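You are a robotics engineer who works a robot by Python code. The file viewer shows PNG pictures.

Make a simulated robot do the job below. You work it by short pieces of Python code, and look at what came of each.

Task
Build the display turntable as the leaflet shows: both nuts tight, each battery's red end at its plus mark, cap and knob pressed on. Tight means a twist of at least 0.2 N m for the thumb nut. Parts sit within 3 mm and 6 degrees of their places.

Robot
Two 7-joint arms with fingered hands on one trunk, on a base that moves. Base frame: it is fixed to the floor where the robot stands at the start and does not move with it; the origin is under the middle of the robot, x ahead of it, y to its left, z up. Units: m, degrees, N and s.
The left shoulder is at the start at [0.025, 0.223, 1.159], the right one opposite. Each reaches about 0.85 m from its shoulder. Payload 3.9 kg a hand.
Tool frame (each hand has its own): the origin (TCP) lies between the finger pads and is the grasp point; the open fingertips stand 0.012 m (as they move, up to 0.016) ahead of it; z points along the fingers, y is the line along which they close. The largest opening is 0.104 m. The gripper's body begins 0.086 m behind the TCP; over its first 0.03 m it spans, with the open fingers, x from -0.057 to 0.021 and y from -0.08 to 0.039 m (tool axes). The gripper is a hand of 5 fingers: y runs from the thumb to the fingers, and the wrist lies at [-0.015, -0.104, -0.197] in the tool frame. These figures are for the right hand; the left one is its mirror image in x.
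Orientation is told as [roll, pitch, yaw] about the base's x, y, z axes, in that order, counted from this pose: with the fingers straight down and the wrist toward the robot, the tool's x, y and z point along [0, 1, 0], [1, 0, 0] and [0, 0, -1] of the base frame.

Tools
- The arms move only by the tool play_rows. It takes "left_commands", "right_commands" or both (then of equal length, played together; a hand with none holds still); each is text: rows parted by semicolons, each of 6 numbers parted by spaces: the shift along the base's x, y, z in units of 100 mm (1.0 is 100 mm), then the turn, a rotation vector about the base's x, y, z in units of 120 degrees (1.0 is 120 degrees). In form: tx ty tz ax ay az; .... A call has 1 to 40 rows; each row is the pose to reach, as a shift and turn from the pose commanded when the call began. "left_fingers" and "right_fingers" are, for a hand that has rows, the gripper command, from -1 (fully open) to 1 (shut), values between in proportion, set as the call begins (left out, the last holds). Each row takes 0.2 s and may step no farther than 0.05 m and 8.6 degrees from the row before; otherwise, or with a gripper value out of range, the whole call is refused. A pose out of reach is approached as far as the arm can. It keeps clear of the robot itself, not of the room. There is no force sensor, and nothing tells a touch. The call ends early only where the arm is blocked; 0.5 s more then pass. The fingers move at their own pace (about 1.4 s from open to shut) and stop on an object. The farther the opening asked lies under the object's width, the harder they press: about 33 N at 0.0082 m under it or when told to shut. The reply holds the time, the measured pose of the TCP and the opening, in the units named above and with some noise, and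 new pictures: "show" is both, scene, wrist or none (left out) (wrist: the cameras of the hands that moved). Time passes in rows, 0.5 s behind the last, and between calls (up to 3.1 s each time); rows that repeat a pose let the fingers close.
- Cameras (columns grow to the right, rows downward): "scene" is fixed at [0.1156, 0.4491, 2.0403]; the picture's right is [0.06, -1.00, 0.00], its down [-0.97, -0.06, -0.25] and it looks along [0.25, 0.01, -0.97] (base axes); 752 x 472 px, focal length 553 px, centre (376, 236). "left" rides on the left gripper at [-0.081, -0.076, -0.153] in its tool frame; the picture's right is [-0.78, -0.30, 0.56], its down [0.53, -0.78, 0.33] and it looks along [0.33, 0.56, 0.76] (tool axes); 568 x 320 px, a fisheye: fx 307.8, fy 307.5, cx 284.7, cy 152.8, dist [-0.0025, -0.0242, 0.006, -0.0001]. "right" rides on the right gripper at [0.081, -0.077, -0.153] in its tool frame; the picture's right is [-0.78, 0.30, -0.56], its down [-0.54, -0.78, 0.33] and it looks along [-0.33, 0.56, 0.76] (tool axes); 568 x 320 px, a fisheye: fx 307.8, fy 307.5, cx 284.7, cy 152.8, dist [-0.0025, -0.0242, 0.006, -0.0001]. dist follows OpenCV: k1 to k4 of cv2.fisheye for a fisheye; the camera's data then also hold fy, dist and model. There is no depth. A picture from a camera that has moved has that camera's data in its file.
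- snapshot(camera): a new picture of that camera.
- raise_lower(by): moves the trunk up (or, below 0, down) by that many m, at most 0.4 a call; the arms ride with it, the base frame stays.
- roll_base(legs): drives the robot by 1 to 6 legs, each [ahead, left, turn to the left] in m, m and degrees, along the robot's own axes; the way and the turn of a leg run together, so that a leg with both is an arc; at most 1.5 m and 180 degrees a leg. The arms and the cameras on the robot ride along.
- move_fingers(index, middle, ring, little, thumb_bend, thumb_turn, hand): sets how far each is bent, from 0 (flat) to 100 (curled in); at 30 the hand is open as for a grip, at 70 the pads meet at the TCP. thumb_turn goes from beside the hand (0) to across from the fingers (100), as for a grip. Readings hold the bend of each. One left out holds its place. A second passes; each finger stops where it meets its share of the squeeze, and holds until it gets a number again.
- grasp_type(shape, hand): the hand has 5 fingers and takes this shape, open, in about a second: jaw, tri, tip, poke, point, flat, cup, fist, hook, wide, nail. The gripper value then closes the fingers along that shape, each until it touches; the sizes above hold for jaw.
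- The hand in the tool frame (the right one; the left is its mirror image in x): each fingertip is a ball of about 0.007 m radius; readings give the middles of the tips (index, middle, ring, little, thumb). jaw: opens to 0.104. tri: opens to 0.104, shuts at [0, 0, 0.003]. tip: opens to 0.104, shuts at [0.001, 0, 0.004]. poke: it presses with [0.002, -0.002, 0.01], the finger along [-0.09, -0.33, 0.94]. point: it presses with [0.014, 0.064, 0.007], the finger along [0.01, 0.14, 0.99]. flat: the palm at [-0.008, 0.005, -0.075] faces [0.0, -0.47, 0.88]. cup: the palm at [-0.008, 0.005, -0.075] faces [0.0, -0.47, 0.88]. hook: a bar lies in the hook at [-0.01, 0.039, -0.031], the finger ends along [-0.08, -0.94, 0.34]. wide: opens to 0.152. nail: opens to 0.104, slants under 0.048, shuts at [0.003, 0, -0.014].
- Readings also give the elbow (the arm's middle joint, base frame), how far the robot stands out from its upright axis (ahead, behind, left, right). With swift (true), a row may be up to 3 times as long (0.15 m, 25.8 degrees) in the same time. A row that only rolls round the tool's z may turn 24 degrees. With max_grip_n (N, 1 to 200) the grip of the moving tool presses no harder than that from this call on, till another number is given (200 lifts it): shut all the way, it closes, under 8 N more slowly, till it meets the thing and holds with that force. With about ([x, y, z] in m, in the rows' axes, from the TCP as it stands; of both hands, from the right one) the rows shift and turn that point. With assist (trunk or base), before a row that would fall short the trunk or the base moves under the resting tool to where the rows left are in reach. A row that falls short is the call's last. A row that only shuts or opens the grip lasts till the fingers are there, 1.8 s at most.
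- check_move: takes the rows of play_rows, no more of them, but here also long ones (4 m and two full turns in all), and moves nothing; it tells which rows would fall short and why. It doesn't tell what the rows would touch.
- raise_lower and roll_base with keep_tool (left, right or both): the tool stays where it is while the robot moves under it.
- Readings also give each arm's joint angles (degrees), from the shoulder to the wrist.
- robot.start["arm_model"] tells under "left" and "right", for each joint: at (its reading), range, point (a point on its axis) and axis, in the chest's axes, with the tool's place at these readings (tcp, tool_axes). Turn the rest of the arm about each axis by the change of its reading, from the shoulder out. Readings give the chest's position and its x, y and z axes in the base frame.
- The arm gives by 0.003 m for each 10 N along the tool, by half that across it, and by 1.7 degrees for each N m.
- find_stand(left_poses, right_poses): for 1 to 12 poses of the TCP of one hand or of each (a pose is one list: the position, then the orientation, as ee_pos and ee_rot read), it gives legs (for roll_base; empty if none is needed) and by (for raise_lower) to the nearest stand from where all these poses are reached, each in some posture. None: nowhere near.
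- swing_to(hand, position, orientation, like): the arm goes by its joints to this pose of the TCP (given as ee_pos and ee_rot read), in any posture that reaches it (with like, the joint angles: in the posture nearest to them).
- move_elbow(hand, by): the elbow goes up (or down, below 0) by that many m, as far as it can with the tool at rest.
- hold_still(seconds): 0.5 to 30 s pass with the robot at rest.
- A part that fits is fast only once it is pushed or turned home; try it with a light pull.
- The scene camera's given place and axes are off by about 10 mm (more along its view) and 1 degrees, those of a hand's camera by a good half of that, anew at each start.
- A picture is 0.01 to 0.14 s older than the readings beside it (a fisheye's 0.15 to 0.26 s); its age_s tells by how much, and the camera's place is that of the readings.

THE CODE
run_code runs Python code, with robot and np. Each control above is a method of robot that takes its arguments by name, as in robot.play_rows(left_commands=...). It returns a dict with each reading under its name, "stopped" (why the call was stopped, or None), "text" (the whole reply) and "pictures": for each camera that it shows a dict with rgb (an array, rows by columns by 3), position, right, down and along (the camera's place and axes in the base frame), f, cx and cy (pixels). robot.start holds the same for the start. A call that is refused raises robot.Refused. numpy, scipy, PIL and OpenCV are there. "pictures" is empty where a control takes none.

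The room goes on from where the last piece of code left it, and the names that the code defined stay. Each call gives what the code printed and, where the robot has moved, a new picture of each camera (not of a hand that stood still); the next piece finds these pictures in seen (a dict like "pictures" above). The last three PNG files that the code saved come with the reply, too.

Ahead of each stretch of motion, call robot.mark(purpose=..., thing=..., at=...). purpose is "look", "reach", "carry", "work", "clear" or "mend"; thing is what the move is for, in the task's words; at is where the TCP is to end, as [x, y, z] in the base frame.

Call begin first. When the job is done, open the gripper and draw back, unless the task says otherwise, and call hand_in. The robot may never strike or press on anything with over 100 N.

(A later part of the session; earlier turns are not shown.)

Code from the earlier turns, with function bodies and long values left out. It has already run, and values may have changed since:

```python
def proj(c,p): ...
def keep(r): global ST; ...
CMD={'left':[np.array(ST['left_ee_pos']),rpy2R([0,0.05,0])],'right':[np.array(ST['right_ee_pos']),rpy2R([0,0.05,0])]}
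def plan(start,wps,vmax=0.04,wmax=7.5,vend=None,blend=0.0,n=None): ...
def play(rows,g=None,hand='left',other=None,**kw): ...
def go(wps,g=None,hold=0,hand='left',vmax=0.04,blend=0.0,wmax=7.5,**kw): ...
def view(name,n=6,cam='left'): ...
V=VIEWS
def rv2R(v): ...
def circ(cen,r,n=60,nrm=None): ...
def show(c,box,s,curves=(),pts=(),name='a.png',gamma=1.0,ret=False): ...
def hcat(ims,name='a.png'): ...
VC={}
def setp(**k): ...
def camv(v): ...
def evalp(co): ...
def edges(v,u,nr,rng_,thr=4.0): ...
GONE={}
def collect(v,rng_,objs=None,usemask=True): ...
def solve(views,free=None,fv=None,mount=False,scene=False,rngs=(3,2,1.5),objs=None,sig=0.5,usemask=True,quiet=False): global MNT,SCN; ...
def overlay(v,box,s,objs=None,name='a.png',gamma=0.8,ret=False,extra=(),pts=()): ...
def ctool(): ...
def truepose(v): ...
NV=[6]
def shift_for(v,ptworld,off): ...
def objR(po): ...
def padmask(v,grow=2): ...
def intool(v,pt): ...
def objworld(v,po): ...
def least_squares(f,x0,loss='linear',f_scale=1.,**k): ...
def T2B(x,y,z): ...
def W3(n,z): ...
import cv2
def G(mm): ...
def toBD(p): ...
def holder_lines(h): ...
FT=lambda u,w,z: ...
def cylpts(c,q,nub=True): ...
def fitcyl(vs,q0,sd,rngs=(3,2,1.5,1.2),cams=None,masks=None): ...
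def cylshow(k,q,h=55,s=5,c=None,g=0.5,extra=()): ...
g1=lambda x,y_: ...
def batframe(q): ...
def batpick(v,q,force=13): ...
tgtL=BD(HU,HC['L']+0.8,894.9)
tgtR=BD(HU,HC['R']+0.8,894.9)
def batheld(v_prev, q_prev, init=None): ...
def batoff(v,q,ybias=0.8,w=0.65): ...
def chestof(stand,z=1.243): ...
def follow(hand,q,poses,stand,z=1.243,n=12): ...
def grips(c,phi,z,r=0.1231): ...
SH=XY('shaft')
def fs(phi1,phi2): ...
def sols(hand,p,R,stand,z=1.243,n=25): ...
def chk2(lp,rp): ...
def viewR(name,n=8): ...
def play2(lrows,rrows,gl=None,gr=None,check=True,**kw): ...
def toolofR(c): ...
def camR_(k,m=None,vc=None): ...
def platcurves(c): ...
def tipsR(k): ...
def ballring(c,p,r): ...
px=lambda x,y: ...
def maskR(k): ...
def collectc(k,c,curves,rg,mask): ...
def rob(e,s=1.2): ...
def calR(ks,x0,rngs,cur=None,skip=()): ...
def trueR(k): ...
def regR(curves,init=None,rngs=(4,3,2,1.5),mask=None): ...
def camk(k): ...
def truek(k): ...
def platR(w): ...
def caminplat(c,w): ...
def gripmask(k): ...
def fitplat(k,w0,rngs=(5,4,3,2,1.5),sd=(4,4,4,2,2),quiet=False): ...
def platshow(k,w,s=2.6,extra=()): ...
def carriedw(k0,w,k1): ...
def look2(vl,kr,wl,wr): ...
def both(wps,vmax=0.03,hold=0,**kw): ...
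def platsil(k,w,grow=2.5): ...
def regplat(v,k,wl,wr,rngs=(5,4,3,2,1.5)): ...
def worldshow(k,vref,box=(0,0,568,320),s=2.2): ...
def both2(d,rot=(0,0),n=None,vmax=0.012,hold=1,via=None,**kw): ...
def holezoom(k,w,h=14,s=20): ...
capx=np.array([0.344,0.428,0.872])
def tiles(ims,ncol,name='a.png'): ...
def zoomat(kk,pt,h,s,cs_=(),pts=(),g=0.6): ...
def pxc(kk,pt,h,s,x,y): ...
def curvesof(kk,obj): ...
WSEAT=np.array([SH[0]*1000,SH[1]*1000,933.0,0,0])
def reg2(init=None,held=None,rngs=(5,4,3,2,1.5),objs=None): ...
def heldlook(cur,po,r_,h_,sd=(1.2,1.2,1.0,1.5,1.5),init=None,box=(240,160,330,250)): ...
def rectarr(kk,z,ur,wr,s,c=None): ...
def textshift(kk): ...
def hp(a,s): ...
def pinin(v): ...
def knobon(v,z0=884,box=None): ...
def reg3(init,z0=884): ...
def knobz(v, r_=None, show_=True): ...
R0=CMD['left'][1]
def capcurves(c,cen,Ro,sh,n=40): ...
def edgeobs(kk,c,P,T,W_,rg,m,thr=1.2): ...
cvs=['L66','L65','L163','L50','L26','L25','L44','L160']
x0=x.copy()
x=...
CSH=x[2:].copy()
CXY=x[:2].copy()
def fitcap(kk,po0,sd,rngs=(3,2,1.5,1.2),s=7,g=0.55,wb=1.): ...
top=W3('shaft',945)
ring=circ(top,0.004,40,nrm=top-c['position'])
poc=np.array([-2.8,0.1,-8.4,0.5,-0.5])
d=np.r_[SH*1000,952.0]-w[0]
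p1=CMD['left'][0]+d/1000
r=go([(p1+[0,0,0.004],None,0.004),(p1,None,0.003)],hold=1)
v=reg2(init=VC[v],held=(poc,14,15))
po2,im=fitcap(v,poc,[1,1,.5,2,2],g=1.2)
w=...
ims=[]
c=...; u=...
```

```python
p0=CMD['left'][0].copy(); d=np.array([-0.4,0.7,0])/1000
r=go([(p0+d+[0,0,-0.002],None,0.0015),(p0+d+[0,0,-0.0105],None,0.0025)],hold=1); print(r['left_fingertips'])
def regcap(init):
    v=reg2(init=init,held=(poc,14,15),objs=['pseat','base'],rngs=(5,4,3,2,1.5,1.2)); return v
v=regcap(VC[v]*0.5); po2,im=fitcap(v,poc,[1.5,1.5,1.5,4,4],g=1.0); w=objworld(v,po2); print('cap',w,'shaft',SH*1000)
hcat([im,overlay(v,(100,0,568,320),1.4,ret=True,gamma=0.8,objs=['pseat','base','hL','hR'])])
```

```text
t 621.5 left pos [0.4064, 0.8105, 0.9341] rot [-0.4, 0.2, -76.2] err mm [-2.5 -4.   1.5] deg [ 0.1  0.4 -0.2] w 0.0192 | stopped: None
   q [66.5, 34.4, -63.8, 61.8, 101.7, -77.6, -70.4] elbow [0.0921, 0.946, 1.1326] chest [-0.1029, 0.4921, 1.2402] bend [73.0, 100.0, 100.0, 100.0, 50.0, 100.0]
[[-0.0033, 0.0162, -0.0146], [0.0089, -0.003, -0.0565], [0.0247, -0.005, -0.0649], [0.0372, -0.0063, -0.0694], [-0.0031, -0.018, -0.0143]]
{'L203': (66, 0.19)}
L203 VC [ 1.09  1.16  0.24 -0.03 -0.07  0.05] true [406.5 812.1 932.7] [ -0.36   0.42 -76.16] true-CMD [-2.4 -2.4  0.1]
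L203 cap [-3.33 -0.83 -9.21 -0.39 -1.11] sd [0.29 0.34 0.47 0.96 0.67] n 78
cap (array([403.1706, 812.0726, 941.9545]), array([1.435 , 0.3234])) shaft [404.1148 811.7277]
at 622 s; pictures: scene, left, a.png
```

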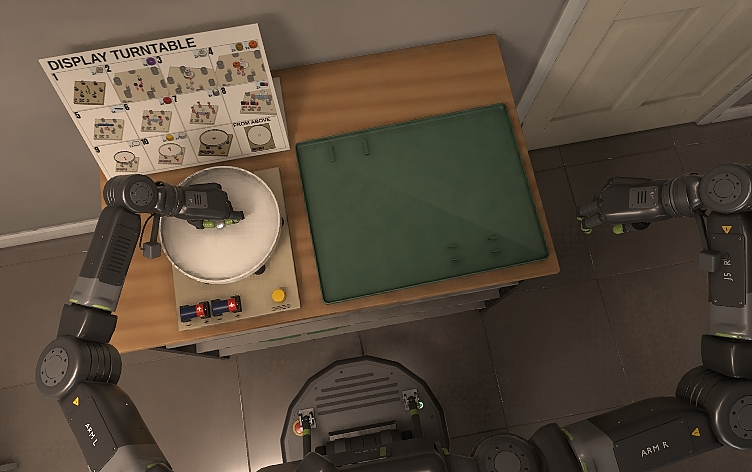

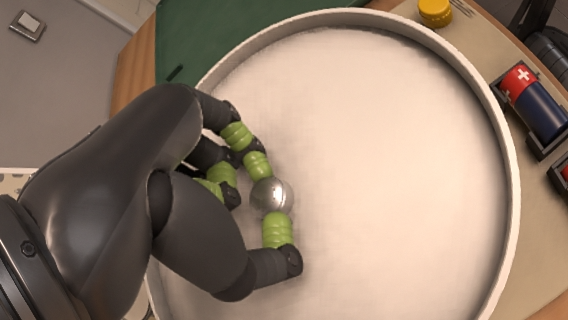

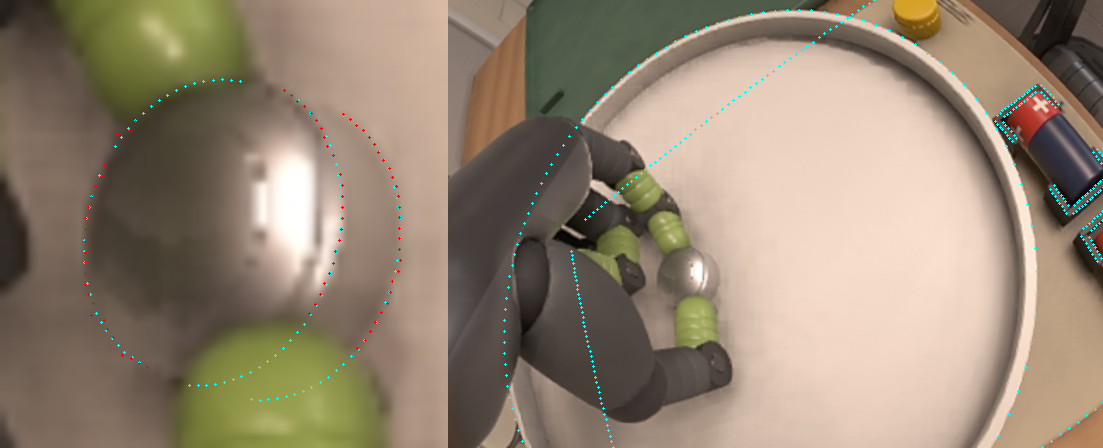

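```python
robot.mark(purpose="clear",thing="cap",at=[float(SH[0]),float(SH[1]),0.98])
p0=CMD['left'][0].copy(); pa=p0+[0,0,-0.0005]
rows=[(pa,R0)]*3+plan([pa,R0],[(p0+[0,0,0.046],None,0.014)]); rows+=[rows[-1]]
r=play(rows,g=G(38)); print(r['left_fingertips'])
robot.mark(purpose="reach",thing="cap",at=[float(SH[0]),float(SH[1]),0.962])
r=keep(robot.grasp_type(shape='poke',hand='left')); print(r['left_fingertips'],r['left_bend'])
def capon(v,z0=941):
    c=camv(v); m=padmask(v,2); z=np.array([0,0,z0,0,0,1.]); mu=z.copy(); sd=np.array([.3,.3,3,2,2,.02])
    cur=lambda q:capcurves(c,np.r_[SH*1000+q[:2],q[2]],rv2R(np.radians([q[3],q[4],0])),CSH*q[5])
    for rg in (4,3,2,1.5,1.2):
        i,n_,tg,w_=edgeobs(v,c,*cur(z),rg,m)
        z=least_squares(lambda q:np.r_[rob(((proj(c,cur(q)[0][i])-tg)*n_).sum(1)*np.sqrt(w_)/0.4),(q-mu)/sd],z).x
    print(v,'cap on shaft',z.round(2),'n',len(i)); u=proj(c,W3('shaft',946))
    return z,show(c,(u[0]-32,u[1]-32,u[0]+32,u[1]+32),8,[cur(z)[0],(tg,(255,0,0))],gamma=1.0,ret=True)
GONE['shaft']=len(V)
v=reg2(init=VC[v]*0.5,objs=['pseat','base'],rngs=(5,4,3,2,1.5,1.2)); zc_,im=capon(v)
hcat([im,overlay(v,(100,0,568,320),1.6,ret=True,gamma=0.8,objs=['pseat','base','hL','hR'])])
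```

```text
t 624.7 left pos [0.4047, 0.8107, 0.9792] rot [-0.4, 0.3, -76.2] err mm [-4.2 -3.8  0.6] deg [ 0.2  0.5 -0.2] w 0.0377 | stopped: None
   q [71.0, 36.0, -64.4, 65.0, 103.6, -80.3, -66.4] elbow [0.0949, 0.9543, 1.1535] chest [-0.104, 0.4924, 1.2384] bend [66.0, 93.0, 95.0, 96.0, 44.0, 100.0]
[[-0.001, 0.0259, -0.0142], [0.0095, -0.0033, -0.047], [0.0246, -0.0068, -0.0561], [0.0361, -0.0084, -0.0612], [-0.0028, -0.0268, -0.015]]
[[-0.0022, 0.003, 0.0033], [0.009, -0.0032, -0.0418], [0.0252, -0.0075, -0.0523], [0.0388, -0.0089, -0.0549], [-0.0102, -0.0002, -0.0393]] [70.0, 90.0, 93.0, 92.0, 100.0, 95.0]
{'L204': (79, 0.26)}
L204 VC [ 0.98  0.9  -0.76 -0.03 -0.04  0.14] true [405.5 812.2 978.6] [ -0.36   0.35 -76.05] true-CMD [-3.4 -2.3 -0. ]
L204 cap on shaft [  0.1    0.17 940.42  -0.76   0.09   0.99] n 97
at 626 s; pictures: scene, left, a.png
```

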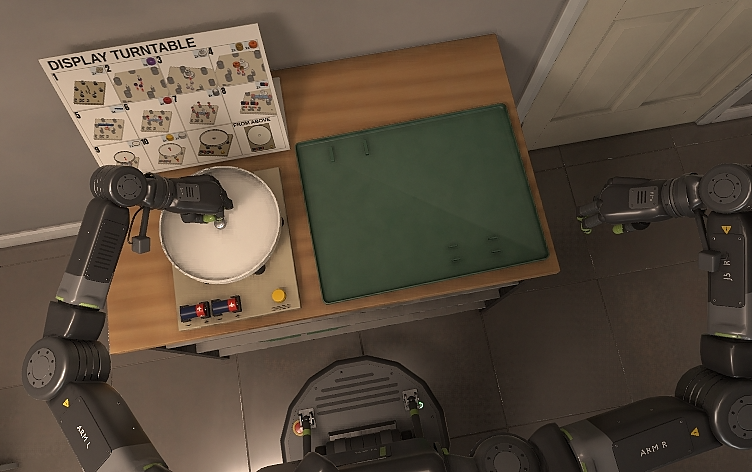

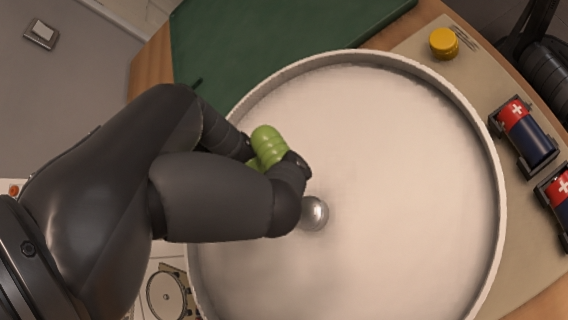

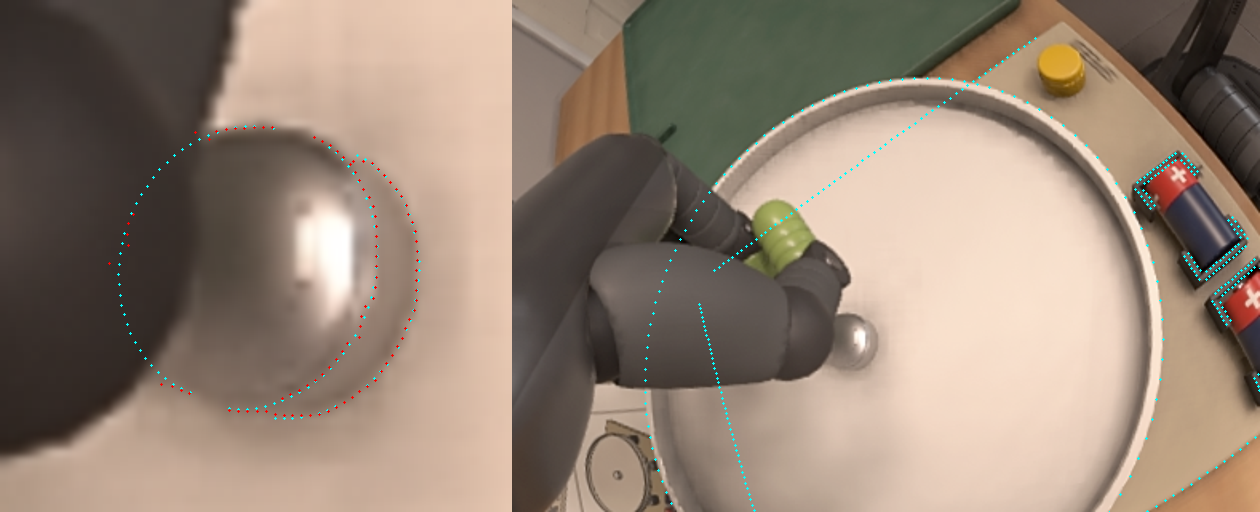

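```python
robot.mark(purpose="work",thing="cap",at=[float(SH[0]),float(SH[1]),0.96])
d=shift_for(v,W3('shaft',952.5),np.array([-2.2,2.5,10.4])/1000); print(d)
p0=CMD['left'][0].copy(); pc_=p0+d
rows=plan(CMD['left'],[(pc_+[0,0,0.004],None,0.006),(pc_+[0,0,-0.0095],None,0.003)]); rows+=[rows[-1]]*2
r=play(rows,max_grip_n=200); print(r['left_fingertips'])
v=reg2(init=VC[v],objs=['pseat','base'],rngs=(5,4,3,2,1.5,1.2)); print('cap top in tool',intool(v,W3('shaft',952.5)).round(1))
overlay(v,(100,0,568,320),2.4,gamma=0.8,objs=['pseat','base','hL','hR'])
```

```text
[ 0.0002  0.0024 -0.0157]
t 628.4 left pos [0.4074, 0.8104, 0.9635] rot [-0.1, -0.1, -76.2] err mm [-1.7 -6.6 10.1] deg [-0.1  0.1 -0.2] w 0.0002 | stopped: None
   q [69.3, 35.4, -64.1, 63.4, 103.1, -79.1, -68.5] elbow [0.0951, 0.9504, 1.1483] chest [-0.1049, 0.4925, 1.239] bend [71.0, 93.0, 95.0, 96.0, 100.0, 100.0]
[[-0.0027, -0.0029, 0.0017], [0.0092, -0.0046, -0.0469], [0.0246, -0.0072, -0.0542], [0.0373, -0.0086, -0.0618], [-0.0058, -0.0025, -0.0414]]
{'L205': (76, 0.21)}
L205 VC [ 0.89  1.33  0.29 -0.07 -0.06  0.1 ] true [407.  812.1 961.6] [ -0.14  -0.03 -76.2 ] true-CMD [-2.2 -4.9  8.2]
cap top in tool [-2.8 -0.3  9.1]
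at 628 s; pictures: scene, left, a.png
```

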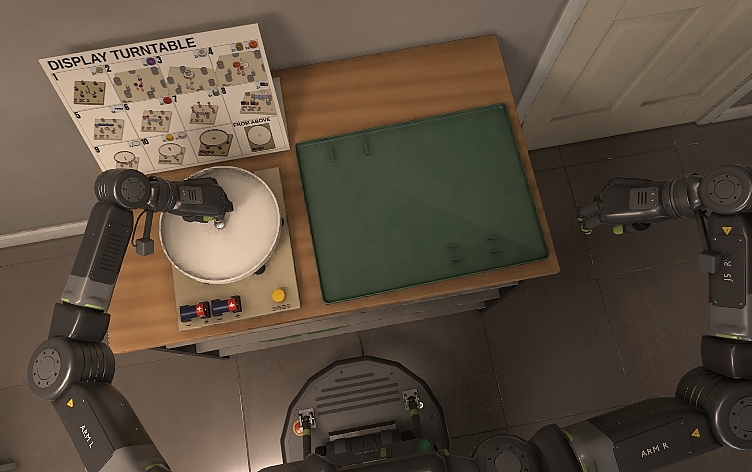

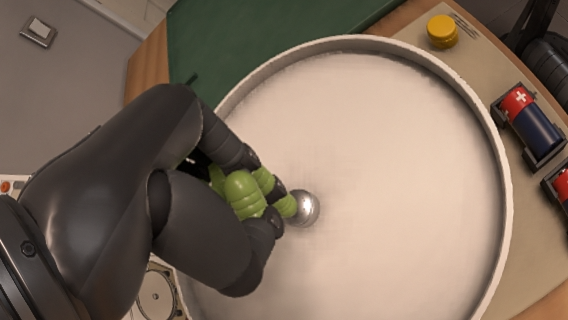

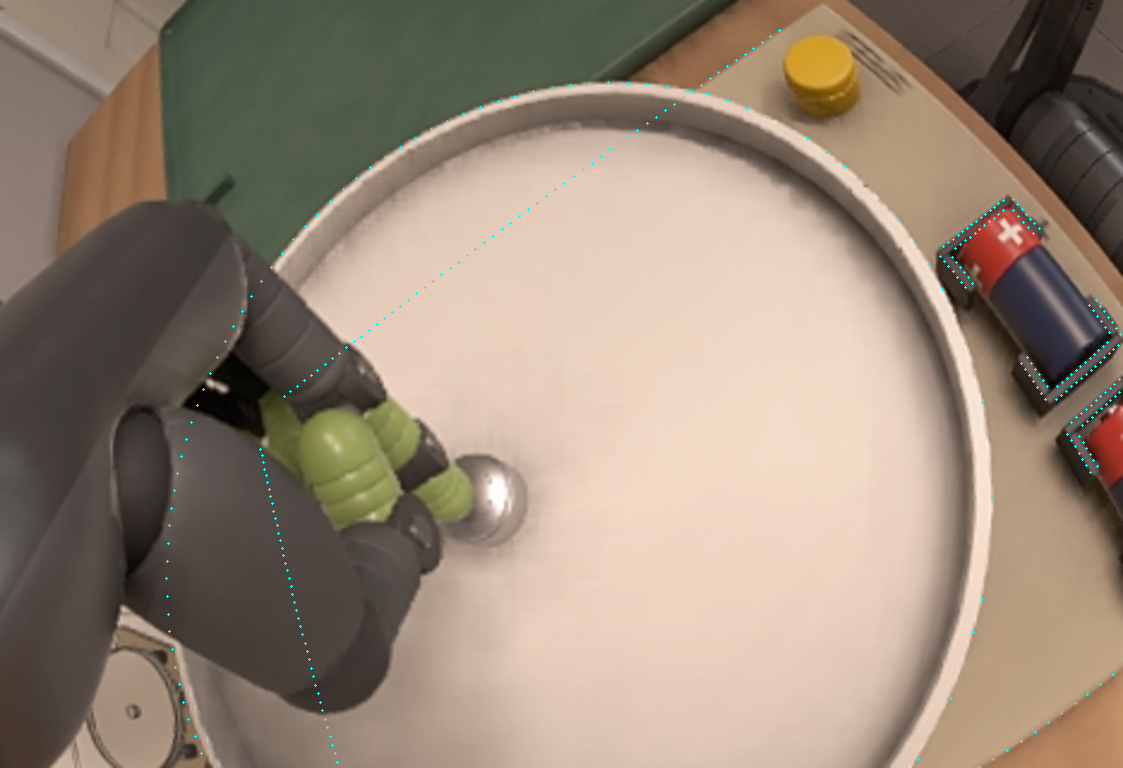

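```python
robot.mark(purpose="clear",thing="cap",at=[float(SH[0]),float(SH[1]),0.98])
pu=V['L204']['cmd'][0].copy()
r=go([(pu,None,0.008)])
robot.mark(purpose="reach",thing="cap",at=[float(SH[0]),float(SH[1]),0.933])
r=keep(robot.grasp_type(shape='nail',hand='left')); print(r['left_fingertips'])
v=reg2(init=VC['L204'],objs=['pseat','base'],rngs=(5,4,3,2,1.5,1.2)); zc2,im=capon(v)
pg=V['L203']['cmd'][0]+np.array([0,0,0.0003])
rows=[(pu,R0)]*2+plan([pu,R0],[(pg+[0,0,0.014],None,0.009),(pg,None,0.005)]); rows+=[rows[-1]]
r=play(rows,g=G(37)); print(r['left_fingertips'])
v=reg2(init=VC['L203'],held=(poc,14,15),objs=['pseat','base'],rngs=(5,4,3,2,1.5,1.2)); zc3,im2=capon(v); print('cap foot in tool',intool(v,W3('shaft',zc3[2])).round(2))
hcat([im,im2])
```

```text
t 629.8 left pos [0.4062, 0.8128, 0.9803] rot [-0.3, 0.2, -76.1] err mm [-2.7 -1.7  1.7] deg [ 0.1  0.3 -0.1] w 0.0002 | stopped: None
   q [70.7, 35.9, -63.5, 64.6, 103.1, -81.0, -66.6] elbow [0.0978, 0.9558, 1.1518] chest [-0.1039, 0.4938, 1.2383] bend [71.0, 93.0, 95.0, 96.0, 100.0, 100.0]
[[0.0, 0.0529, 0.0039], [0.0092, -0.0046, -0.0469], [0.0246, -0.0072, -0.0542], [0.0359, -0.0074, -0.0616], [0.0003, -0.0568, 0.0029]]
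{'L206': (81, 0.21)}
L206 VC [-0.45 -0.02  0.45 -0.12 -0.02  0.15] true [405.9 814.2 979.3] [ -0.46   0.33 -76.11] true-CMD [-3.  -0.3  0.7]
L206 cap on shaft [ -0.07  -0.12 940.95   0.86   0.3    1.  ] n 117
t 634.2 left pos [0.4041, 0.8121, 0.9356] rot [-0.5, 0.2, -76.2] err mm [-4.8 -2.4  2.7] deg [ 0.1  0.5 -0.2] w 0.037 | stopped: None
   q [66.5, 34.6, -63.5, 62.3, 101.6, -77.8, -70.0] elbow [0.0931, 0.949, 1.1294] chest [-0.1039, 0.4936, 1.2383] bend [67.0, 93.0, 95.0, 96.0, 45.0, 100.0]
[[-0.0017, 0.025, -0.0142], [0.0092, -0.0046, -0.0469], [0.0246, -0.0072, -0.0542], [0.0359, -0.0074, -0.0616], [-0.0017, -0.0278, -0.0154]]
{'L207': (67, 0.17)}
L207 VC [ 0.2   0.27  0.59 -0.02 -0.01  0.05] true [405.4 812.7 934.6] [ -0.35   0.35 -76.08] true-CMD [-3.5 -1.8  1.7]
L207 cap on shaft [ -0.13  -0.23 941.02   0.18   0.28   1.  ] n 113
cap foot in tool [-1.5   0.65 -6.42]
at 634 s; pictures: scene, left, a.png
```

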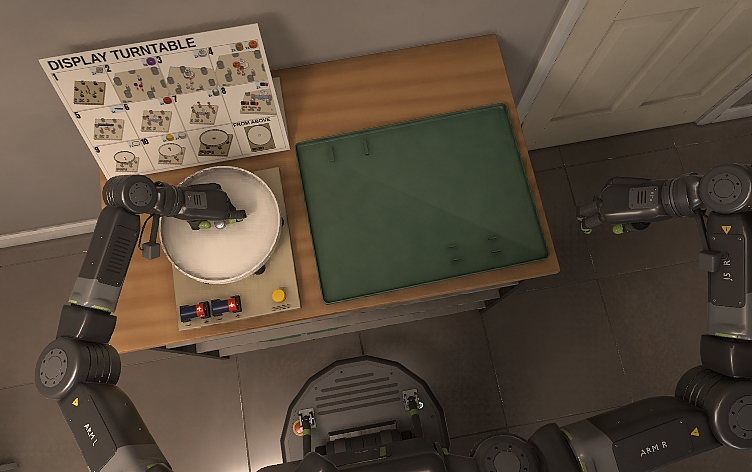

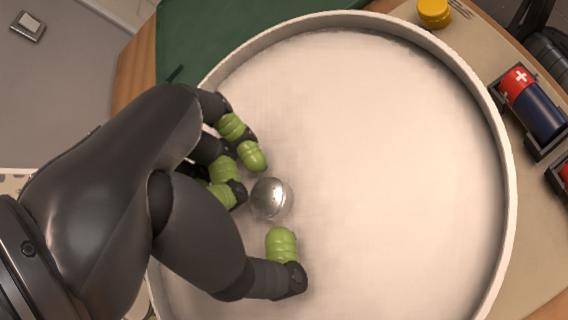

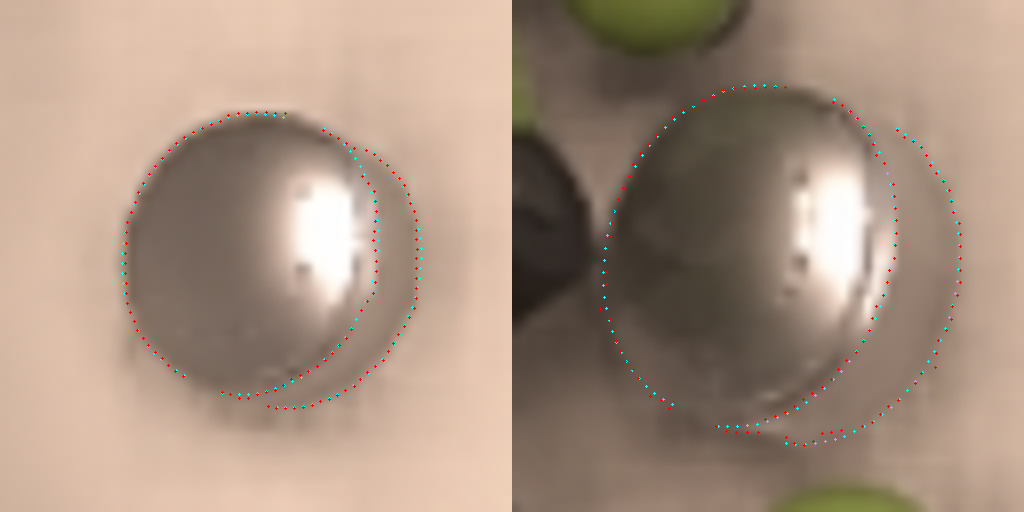

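```python
robot.mark(purpose="work",thing="cap",at=[float(SH[0]),float(SH[1]),0.939])
p0=CMD['left'][0].copy()
r=play([(p0+[0,0,0.0005],R0)],g=1,max_grip_n=4); print(r['left_fingertips'])
r=go([(p0+[0,0,0.0065],None,0.002)],hold=1); print(r['left_fingertips'])
v=reg2(init=VC[v],held=(poc,14,15),objs=['pseat','base'],rngs=(5,4,3,2,1.5,1.2)); zc4,im3=capon(v); print('cap foot in tool',intool(v,W3('shaft',zc4[2])).round(2))
hcat([im2,im3])
```

```text
t 635.6 left pos [0.4054, 0.8097, 0.9358] rot [-0.5, 0.2, -76.2] err mm [-3.5 -4.8  2.4] deg [ 0.1  0.5 -0.2] w 0.0195 | stopped: None
   q [66.4, 34.8, -63.5, 62.7, 101.5, -77.7, -69.8] elbow [0.0942, 0.946, 1.1357] chest [-0.1037, 0.4935, 1.2383] bend [72.0, 95.0, 97.0, 98.0, 50.0, 100.0]
[[-0.0025, 0.0153, -0.0133], [0.0087, -0.0041, -0.0495], [0.0244, -0.0078, -0.0586], [0.0357, -0.0084, -0.0647], [-0.0021, -0.0186, -0.0153]]
t 636.9 left pos [0.4057, 0.81, 0.9396] rot [-0.4, 0.2, -76.2] err mm [-3.2 -4.5  0.2] deg [ 0.1  0.4 -0.2] w 0.0171 | stopped: None
   q [66.9, 34.8, -63.3, 62.8, 101.5, -78.2, -69.5] elbow [0.0939, 0.9518, 1.1341] chest [-0.1035, 0.4932, 1.2386] bend [72.0, 98.0, 99.0, 100.0, 50.0, 100.0]
[[-0.0025, 0.0153, -0.0133], [0.0088, -0.0031, -0.0539], [0.0251, -0.0065, -0.0618], [0.0375, -0.0061, -0.0671], [-0.0027, -0.0183, -0.0152]]
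{'L208': (46, 0.18)}
L208 VC [-0.38 -0.63  0.28  0.03  0.06 -0.03] true [404.4 810.  940.9] [ -0.46   0.53 -76.22] true-CMD [-4.5 -4.5  1.5]
L208 cap on shaft [ -0.96  -1.67 943.15   2.76   0.03   1.  ] n 72
cap foot in tool [ 0.1  -1.75 -2.28]
at 637 s; pictures: scene, left, a.png
```

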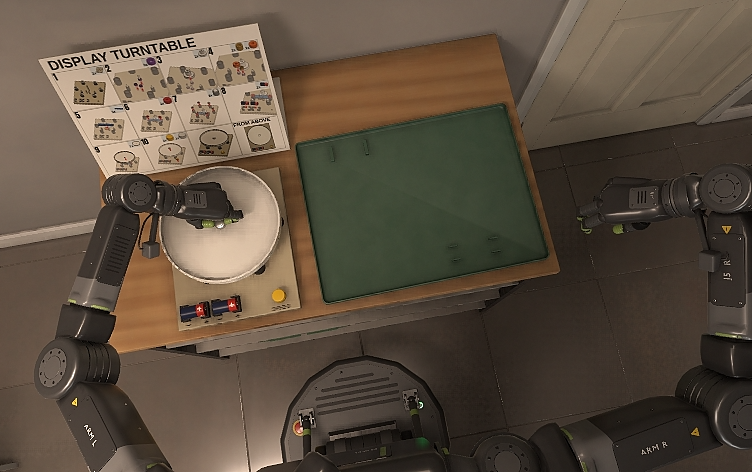

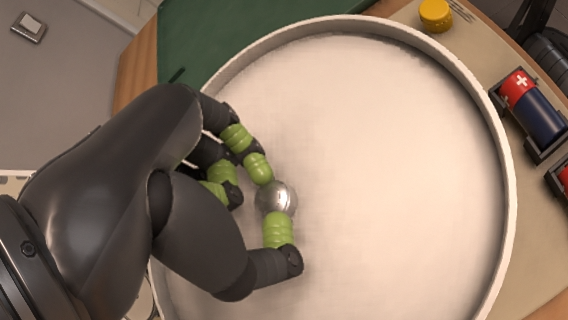

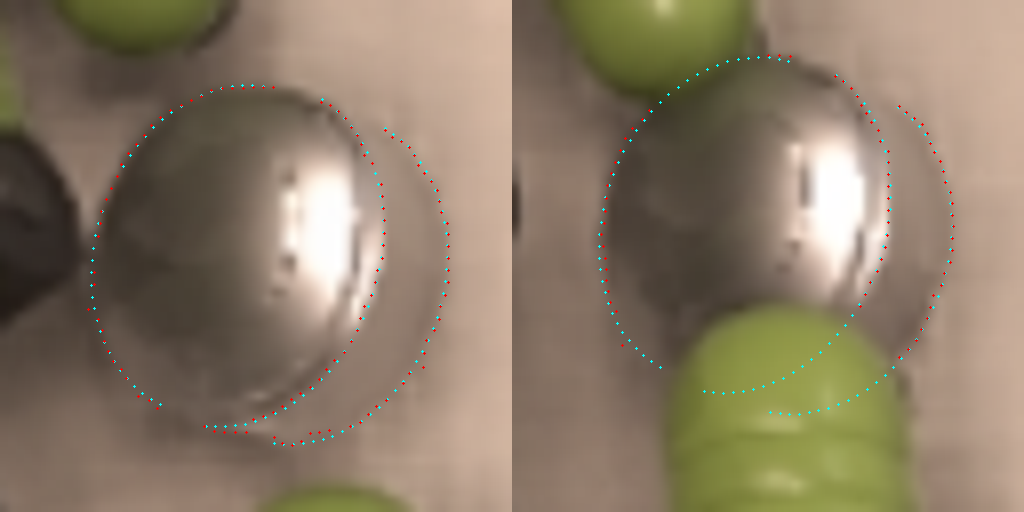

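```python
best=None
for init in ([0,0,0],[1,1,0],[1,2,-1],[0,1,-2],[1,2,-2],[0,2,0],[1,1,-3]):
    VC[v]=np.r_[init,0,0,0.].astype(float); solve([v],free=[],rngs=(3,2,1.5,1.2),objs=['pseat','base'],quiet=True)
    D=collect(v,1.2,['pseat','base','hL','hR'],True); c=camv(v); e=np.concatenate([((proj(c,evalp(d['co']))-d['tg'])*d['nr']).sum(1) for d in D]); sc=int((np.abs(e)<0.4).sum()); print(init,VC[v].round(2),sc,len(e))
    if best is None or sc>best[0]: best=(sc,VC[v].copy())
VC[v]=best[1]; print((truepose(v)[0]*1000).round(1)); zc4,im3=capon(v); print('cap foot in tool',intool(v,W3('shaft',zc4[2])).round(2))
hcat([im3,overlay(v,(100,0,568,320),1.6,ret=True,gamma=0.8,objs=['pseat','base','hL','hR'])])
```

```text
[0, 0, 0] [-0.41 -0.65  0.28  0.04  0.06 -0.03] 70 89
[1, 1, 0] [ 0.9   1.3  -1.48  0.05 -0.03  0.07] 147 175
[1, 2, -1] [ 0.9   1.3  -1.48  0.05 -0.03  0.07] 147 175
[0, 1, -2] [ 0.9   1.3  -1.48  0.05 -0.03  0.07] 146 175
[1, 2, -2] [ 0.9   1.3  -1.48  0.05 -0.03  0.07] 147 175
[0, 2, 0] [ 0.9   1.3  -1.48  0.05 -0.03  0.07] 147 175
[1, 1, -3] [ 0.9   1.3  -1.48  0.05 -0.03  0.07] 146 175
[405.7 812.  939.1]
L208 cap on shaft [ -0.04  -0.11 941.77  -0.07   0.29   0.99] n 76
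cap foot in tool [-1.6  -0.18 -2.66]
at 637 s; pictures: a.png
```

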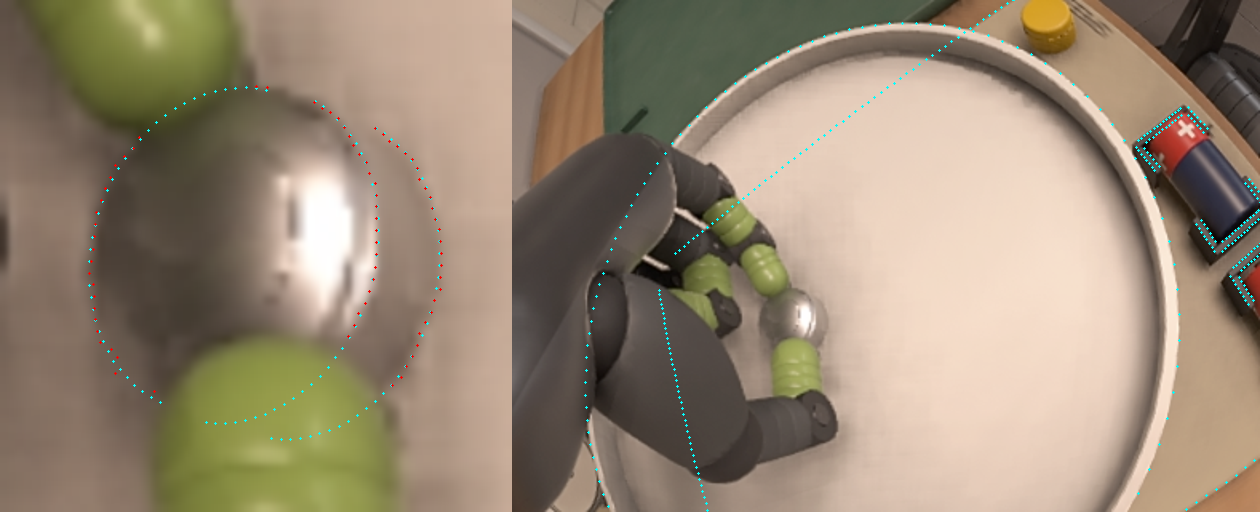

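```python
p0=CMD['left'][0].copy(); pg2=p0+[0,0,-0.0095]
r=play([(p0,R0),(p0+[0,0,-0.003],R0),(p0+[0,0,-0.007],R0),(pg2,R0),(pg2,R0)],g=G(31)); print(r['left_fingertips'])
def regbest(init,held=None,objs=('pseat','base')):
    v=reg2(init=init,held=held,objs=list(objs),rngs=(5,4,3,2,1.5,1.2)); best=None
    for ini in (VC[v][:3].copy(),[0,0,0],[1,1,0],[1,2,-1.5],[0,1,1.5],[1,0,-1]):
        VC[v]=np.r_[ini,0,0,0.].astype(float); solve([v],free=[],rngs=(3,2,1.5,1.2),objs=list(objs),quiet=True)
        D=collect(v,1.2,list(objs)+['hL','hR'],True); c=camv(v); e=np.concatenate([((proj(c,evalp(d['co']))-d['tg'])*d['nr']).sum(1) for d in D]); sc=int((np.abs(e)<0.4).sum())
        if best is None or sc>best[0]: best=(sc,VC[v].copy())
    VC[v]=best[1]; print('best',best[0],(truepose(v)[0]*1000).round(1)); return v
r=play([(pg2,R0)],g=1,max_grip_n=6); print(r['left_fingertips'])
v=regbest(np.zeros(6),(poc,14,15)); za,ima=capon(v); print('cap foot in tool',intool(v,W3('shaft',za[2])).round(2))
r=go([(pg2+[0,0,0.007],None,0.002)],hold=1); print(r['left_fingertips'])
v=regbest(np.zeros(6),(poc,14,15)); zb_,imb=capon(v); print('cap foot in tool',intool(v,W3('shaft',zb_[2])).round(2))
hcat([ima,imb])
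```

```text
t 638.9 left pos [0.4064, 0.8115, 0.9323] rot [-0.4, 0.2, -76.1] err mm [-2.5 -3.   2.4] deg [ 0.1  0.4 -0.1] w 0.0314 | stopped: None
   q [66.2, 34.3, -63.2, 61.6, 101.4, -77.8, -70.6] elbow [0.0961, 0.946, 1.1307] chest [-0.104, 0.4934, 1.2387] bend [70.0, 93.0, 95.0, 96.0, 50.0, 100.0]
[[-0.0022, 0.0217, -0.0139], [0.009, -0.0036, -0.0473], [0.025, -0.0076, -0.0546], [0.0357, -0.0076, -0.0613], [-0.0021, -0.0243, -0.0144]]
t 639.7 left pos [0.4057, 0.8105, 0.9325] rot [-0.5, 0.1, -76.3] err mm [-3.2 -4.   2.6] deg [-0.   0.5 -0.3] w 0.0231 | stopped: None
   q [66.2, 34.3, -63.1, 61.7, 101.4, -77.7, -70.6] elbow [0.0961, 0.946, 1.1307] chest [-0.1046, 0.4931, 1.2383] bend [73.0, 93.0, 95.0, 96.0, 50.0, 100.0]
[[-0.0034, 0.0159, -0.0137], [0.009, -0.0036, -0.0473], [0.025, -0.0076, -0.0546], [0.0357, -0.0076, -0.0613], [-0.0019, -0.0208, -0.0148]]
{'L209': (65, 0.17)}
L209 VC [ 0.62 -0.18  1.06 -0.04 -0.02  0.05] true [406.7 811.1 932.5] [ -0.35   0.26 -76.24] true-CMD [-2.2 -3.4  2.6]
best 138 [406.7 811.1 932.5]
L209 cap on shaft [ -0.05  -0.13 941.78   0.15   0.26   1.  ] n 82
cap foot in tool [-2.4  -1.21 -9.31]
t 641.3 left pos [0.4055, 0.812, 0.9354] rot [-0.4, 0.3, -76.2] err mm [-3.4 -2.5 -1.5] deg [ 0.2  0.5 -0.2] w 0.0181 | stopped: None
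   q [66.9, 34.7, -64.2, 62.2, 102.1, -77.6, -70.2] elbow [0.0967, 0.948, 1.1347] chest [-0.1033, 0.4927, 1.2387] bend [72.0, 100.0, 100.0, 100.0, 50.0, 100.0]
[[-0.0022, 0.0177, -0.0122], [0.009, -0.0018, -0.0592], [0.0252, -0.0054, -0.0653], [0.0376, -0.0055, -0.0701], [-0.0019, -0.0178, -0.0147]]
{'L210': (65, 0.13)}
L210 VC [ 1.07  0.92  0.04 -0.04 -0.01  0.04] true [405.9 812.6 933.8] [ -0.53   0.34 -76.19] true-CMD [-3.  -1.9 -3.1]
best 120 [405.9 812.6 933.8]
L210 cap on shaft [ -0.13  -0.21 940.99   0.88  -0.22   1.  ] n 74
cap foot in tool [-2.    0.43 -7.18]
at 641 s; pictures: scene, left, a.png
```

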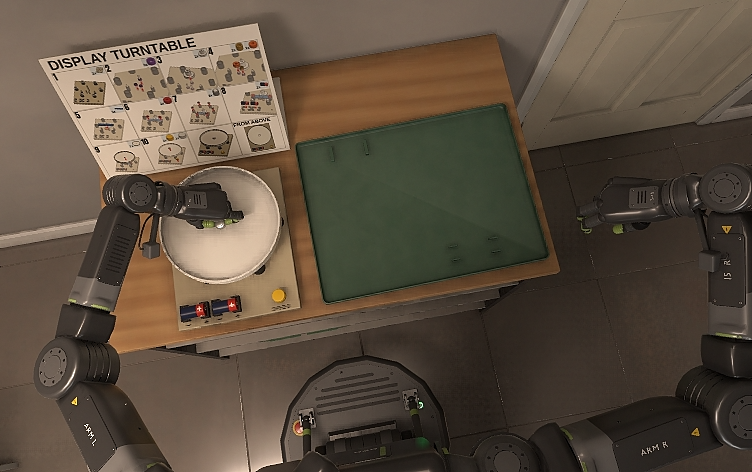

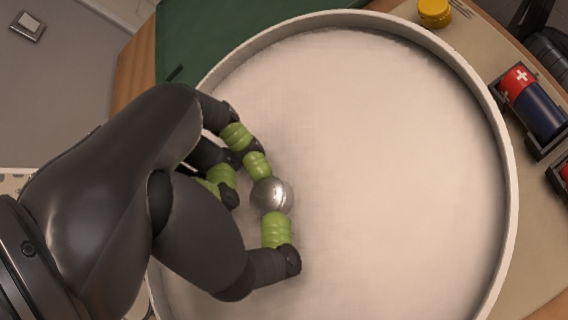

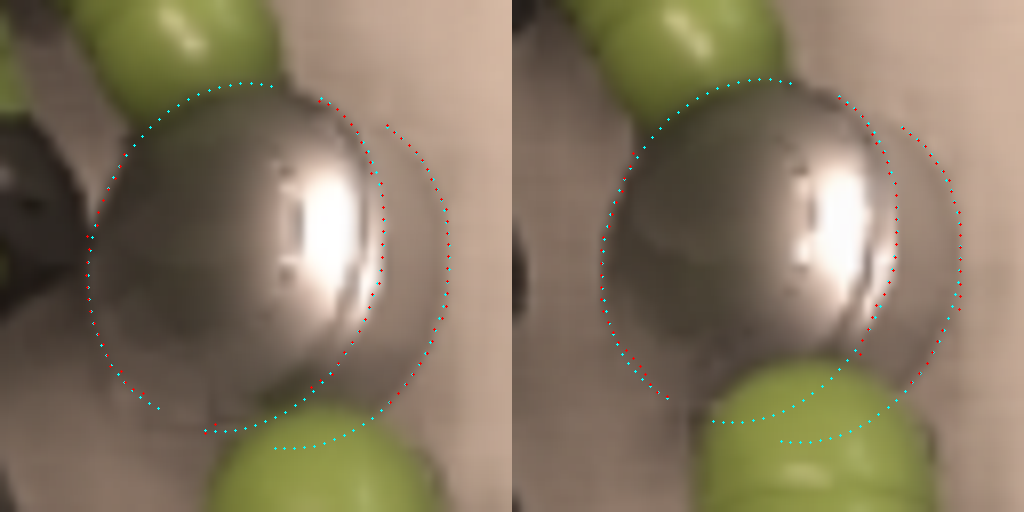

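```python
parkL=T2B(390,1010,1120)
robot.mark(purpose="clear",thing="cap",at=[float(x) for x in parkL])
p0=CMD['left'][0].copy(); pa=p0+[0,0,-0.003]
r=play([(pa,R0)]*3+plan([pa,R0],[(pa+[0,0,0.03],None,0.012)]),g=G(40),max_grip_n=200)
lr=plan(CMD['left'],[(CMD['left'][0]+[-0.005,0.015,0.06],None,0.03),(parkL,-62)],vmax=0.042); lr+=[lr[-1]]
rr=[tuple(CMD['right'])]*len(lr)
r=play2(lr,rr,-1,-1)
v='L%d'%NV[0]; NV[0]+=1; view(v,8); VC[v]=np.array([1,1,0,0,0,0.]); view('S9',8,'scene')
show(camv(v),(0,0,568,320),2.4,gamma=0.75,name='a.png'); show(camv('S9'),(140,140,330,345),5.5,gamma=0.8,name='b.png')
```

```text
t 643.2 left pos [0.4049, 0.8099, 0.9656] rot [-0.3, 0.3, -76.2] err mm [-4.  -4.6  1.7] deg [ 0.2  0.4 -0.2] w 0.0404 | stopped: None
   q [69.0, 35.5, -63.2, 64.5, 102.2, -79.9, -67.2] elbow [0.0958, 0.9527, 1.1473] chest [-0.1035, 0.4926, 1.2386] bend [64.0, 93.0, 95.0, 96.0, 43.0, 100.0]
t 647.1 left pos [0.1383, 1.0693, 1.119] rot [-0.2, 0.1, -62.1] err mm [-4. -4. -1.] deg [-0.   0.2 -0.1] w 0.0927 | stopped: None
   q [67.5, 87.1, -51.1, 80.6, 123.3, -98.6, -74.9] elbow [-0.161, 1.0473, 1.2413] chest [-0.1052, 0.495, 1.2369] bend [31.0, 93.0, 95.0, 96.0, 33.0, 97.0]
t 647.1 right pos [0.3876, 0.0915, 1.1201] rot [-0.1, 0.0, 84.6] err mm [-1.3 -2.3  0.1] deg [-0.  -0.1 -0.4] w 0.0984 | stopped: None
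   q [59.9, 85.4, -41.7, 78.8, -59.3, 97.5, 108.5] elbow [0.1019, -0.0216, 1.2287] chest [-0.1052, 0.495, 1.2369] bend [30.0, 30.0, 95.0, 96.0, 34.0, 97.0]
at 651 s; pictures: scene, right, left, a.png, b.png
```

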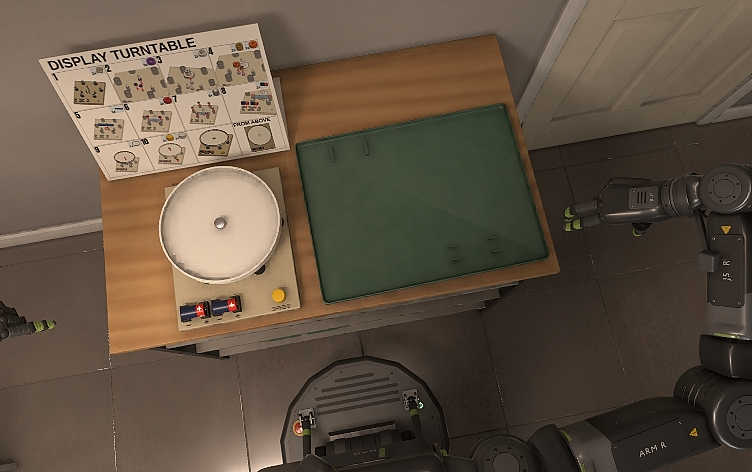

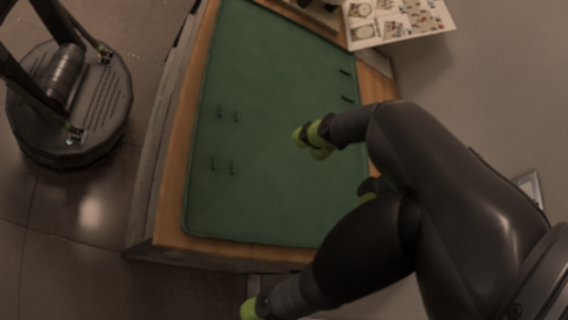

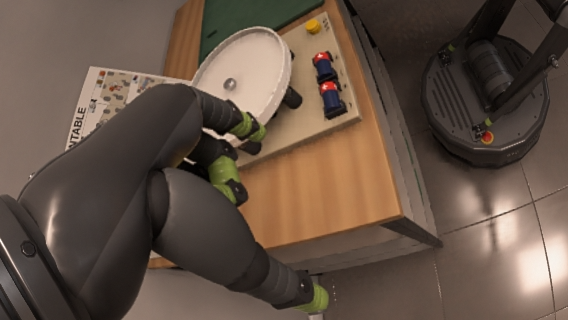

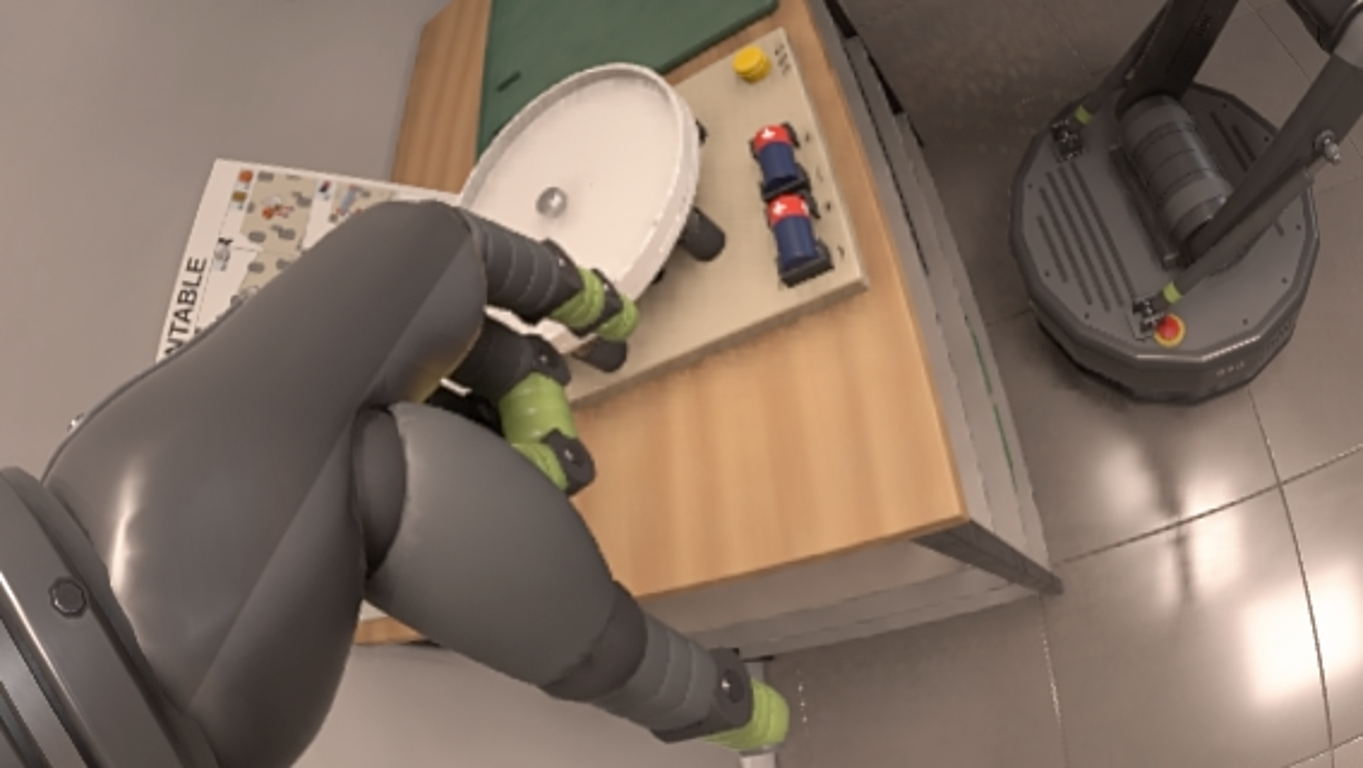

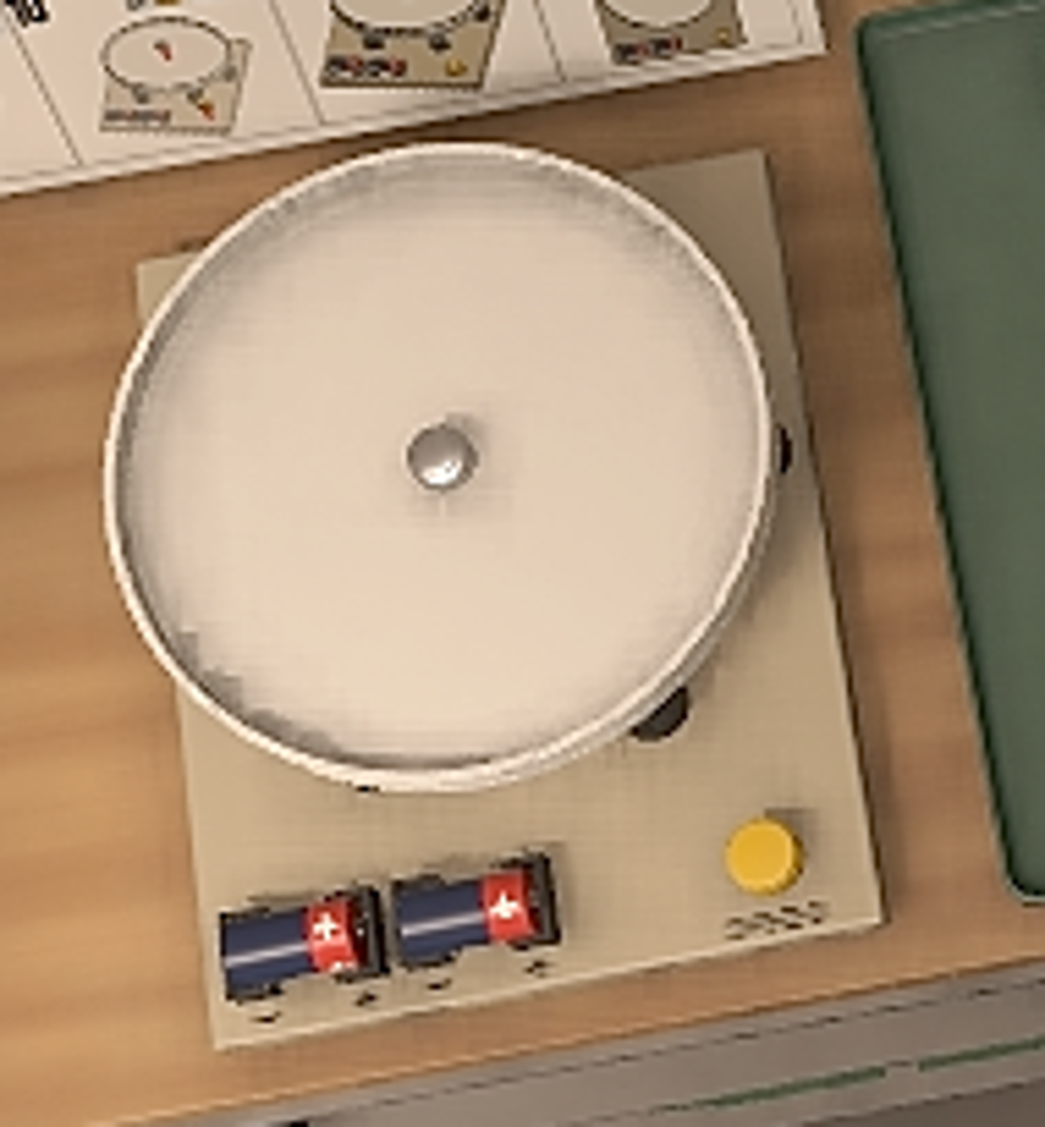

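```python
v=reg2(init=np.array([1,1,0,0,0,0.]),objs=['base','hL','hR','cupFL','cupL'],rngs=(4,3,2,1.5))
m=np.zeros((320,568),np.uint8); cv2.fillPoly(m,[np.array([(0,190),(150,78),(200,78),(272,120),(268,150),(240,150),(255,230),(335,290),(330,320),(0,320)],np.int32)],1)
_gm=gripmask; gripmask=lambda k_:m
wf=fitplat(v,WSEAT.copy(),rngs=(2,1.5,1.2),sd=(1,1,3,2,2)); gripmask=_gm
for kk in ('L181','L182'):
    for n,t in (('L',tgtL),('R',tgtR)):
        qq=fitcyl([kk],np.r_[t*1000,-75.9,0,13.1,47.8,15.15,1.3],[.5,1,2,2,2,.01,.01,.01,.01],masks={kk:np.zeros((320,568),np.uint8)}); print('  ',kk,n,toBD(qq[:3]/1000).round(1))
qs_=[np.r_[t*1000,-75.9,0,13.1,47.8,15.15,1.3] for t in (tgtL,tgtR)]; c=camv(v)
cs_=[cylpts(c,q_)[0][cylpts(c,q_)[2]>0][::2] for q_ in qs_]+curvesof(v,'pseat')+[circ(W3('knobpin',898.5),0.013,30),circ(W3('shaft',950),0.0118,30)]
show(c,(180,0,380,170),6,cs_,gamma=0.8)
```

```text
{'L212': (204, 0.43)}
L212 VC [-0.1   0.87  0.17  0.01  0.02  0.12] true [ 137.4 1070.8 1119.3] [ -0.29   0.29 -62.07] true-CMD [-5.  -2.5 -0.7]
L212 plat [403.97 811.16 932.16  -0.28  -0.14] n 198 med 0.14 | TCP r 371.2, under rim top -168.2 centre in tool [114.9 355.2 184.8] tilt in tool [-0.28 -0.6 ]
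cyl [224.49 859.45 895.2  -73.17  -1.25  13.1   47.8   15.15   1.3 ] sd [0.13 0.19 0.44 0.25 0.38 0.01 0.01 0.01 0.01] [('L181', 160)] med 0.24
   L181 L [ -1.   35.2 895.2]
cyl [239.58 794.34 894.58 -75.3    0.63  13.1   47.8   15.15   1.3 ] sd [0.13 0.48 0.62 0.26 0.42 0.01 0.01 0.01 0.01] [('L181', 149)] med 0.19
   L181 R [ -2.2 -31.6 894.6]
cyl [224.01 857.57 892.89 -71.77   2.26  13.1   47.8   15.15   1.3 ] sd [0.13 0.3  0.48 0.27 0.44 0.01 0.01 0.01 0.01] [('L182', 158)] med 0.33
   L182 L [ -1.9  33.5 892.9]
cyl [239.59 794.45 894.42 -75.86   0.29  13.1   47.8   15.15   1.3 ] sd [0.13 0.64 0.66 0.28 0.38 0.01 0.01 0.01 0.01] [('L182', 141)] med 0.19
   L182 R [ -2.1 -31.5 894.4]
at 654 s; pictures: a.png
```

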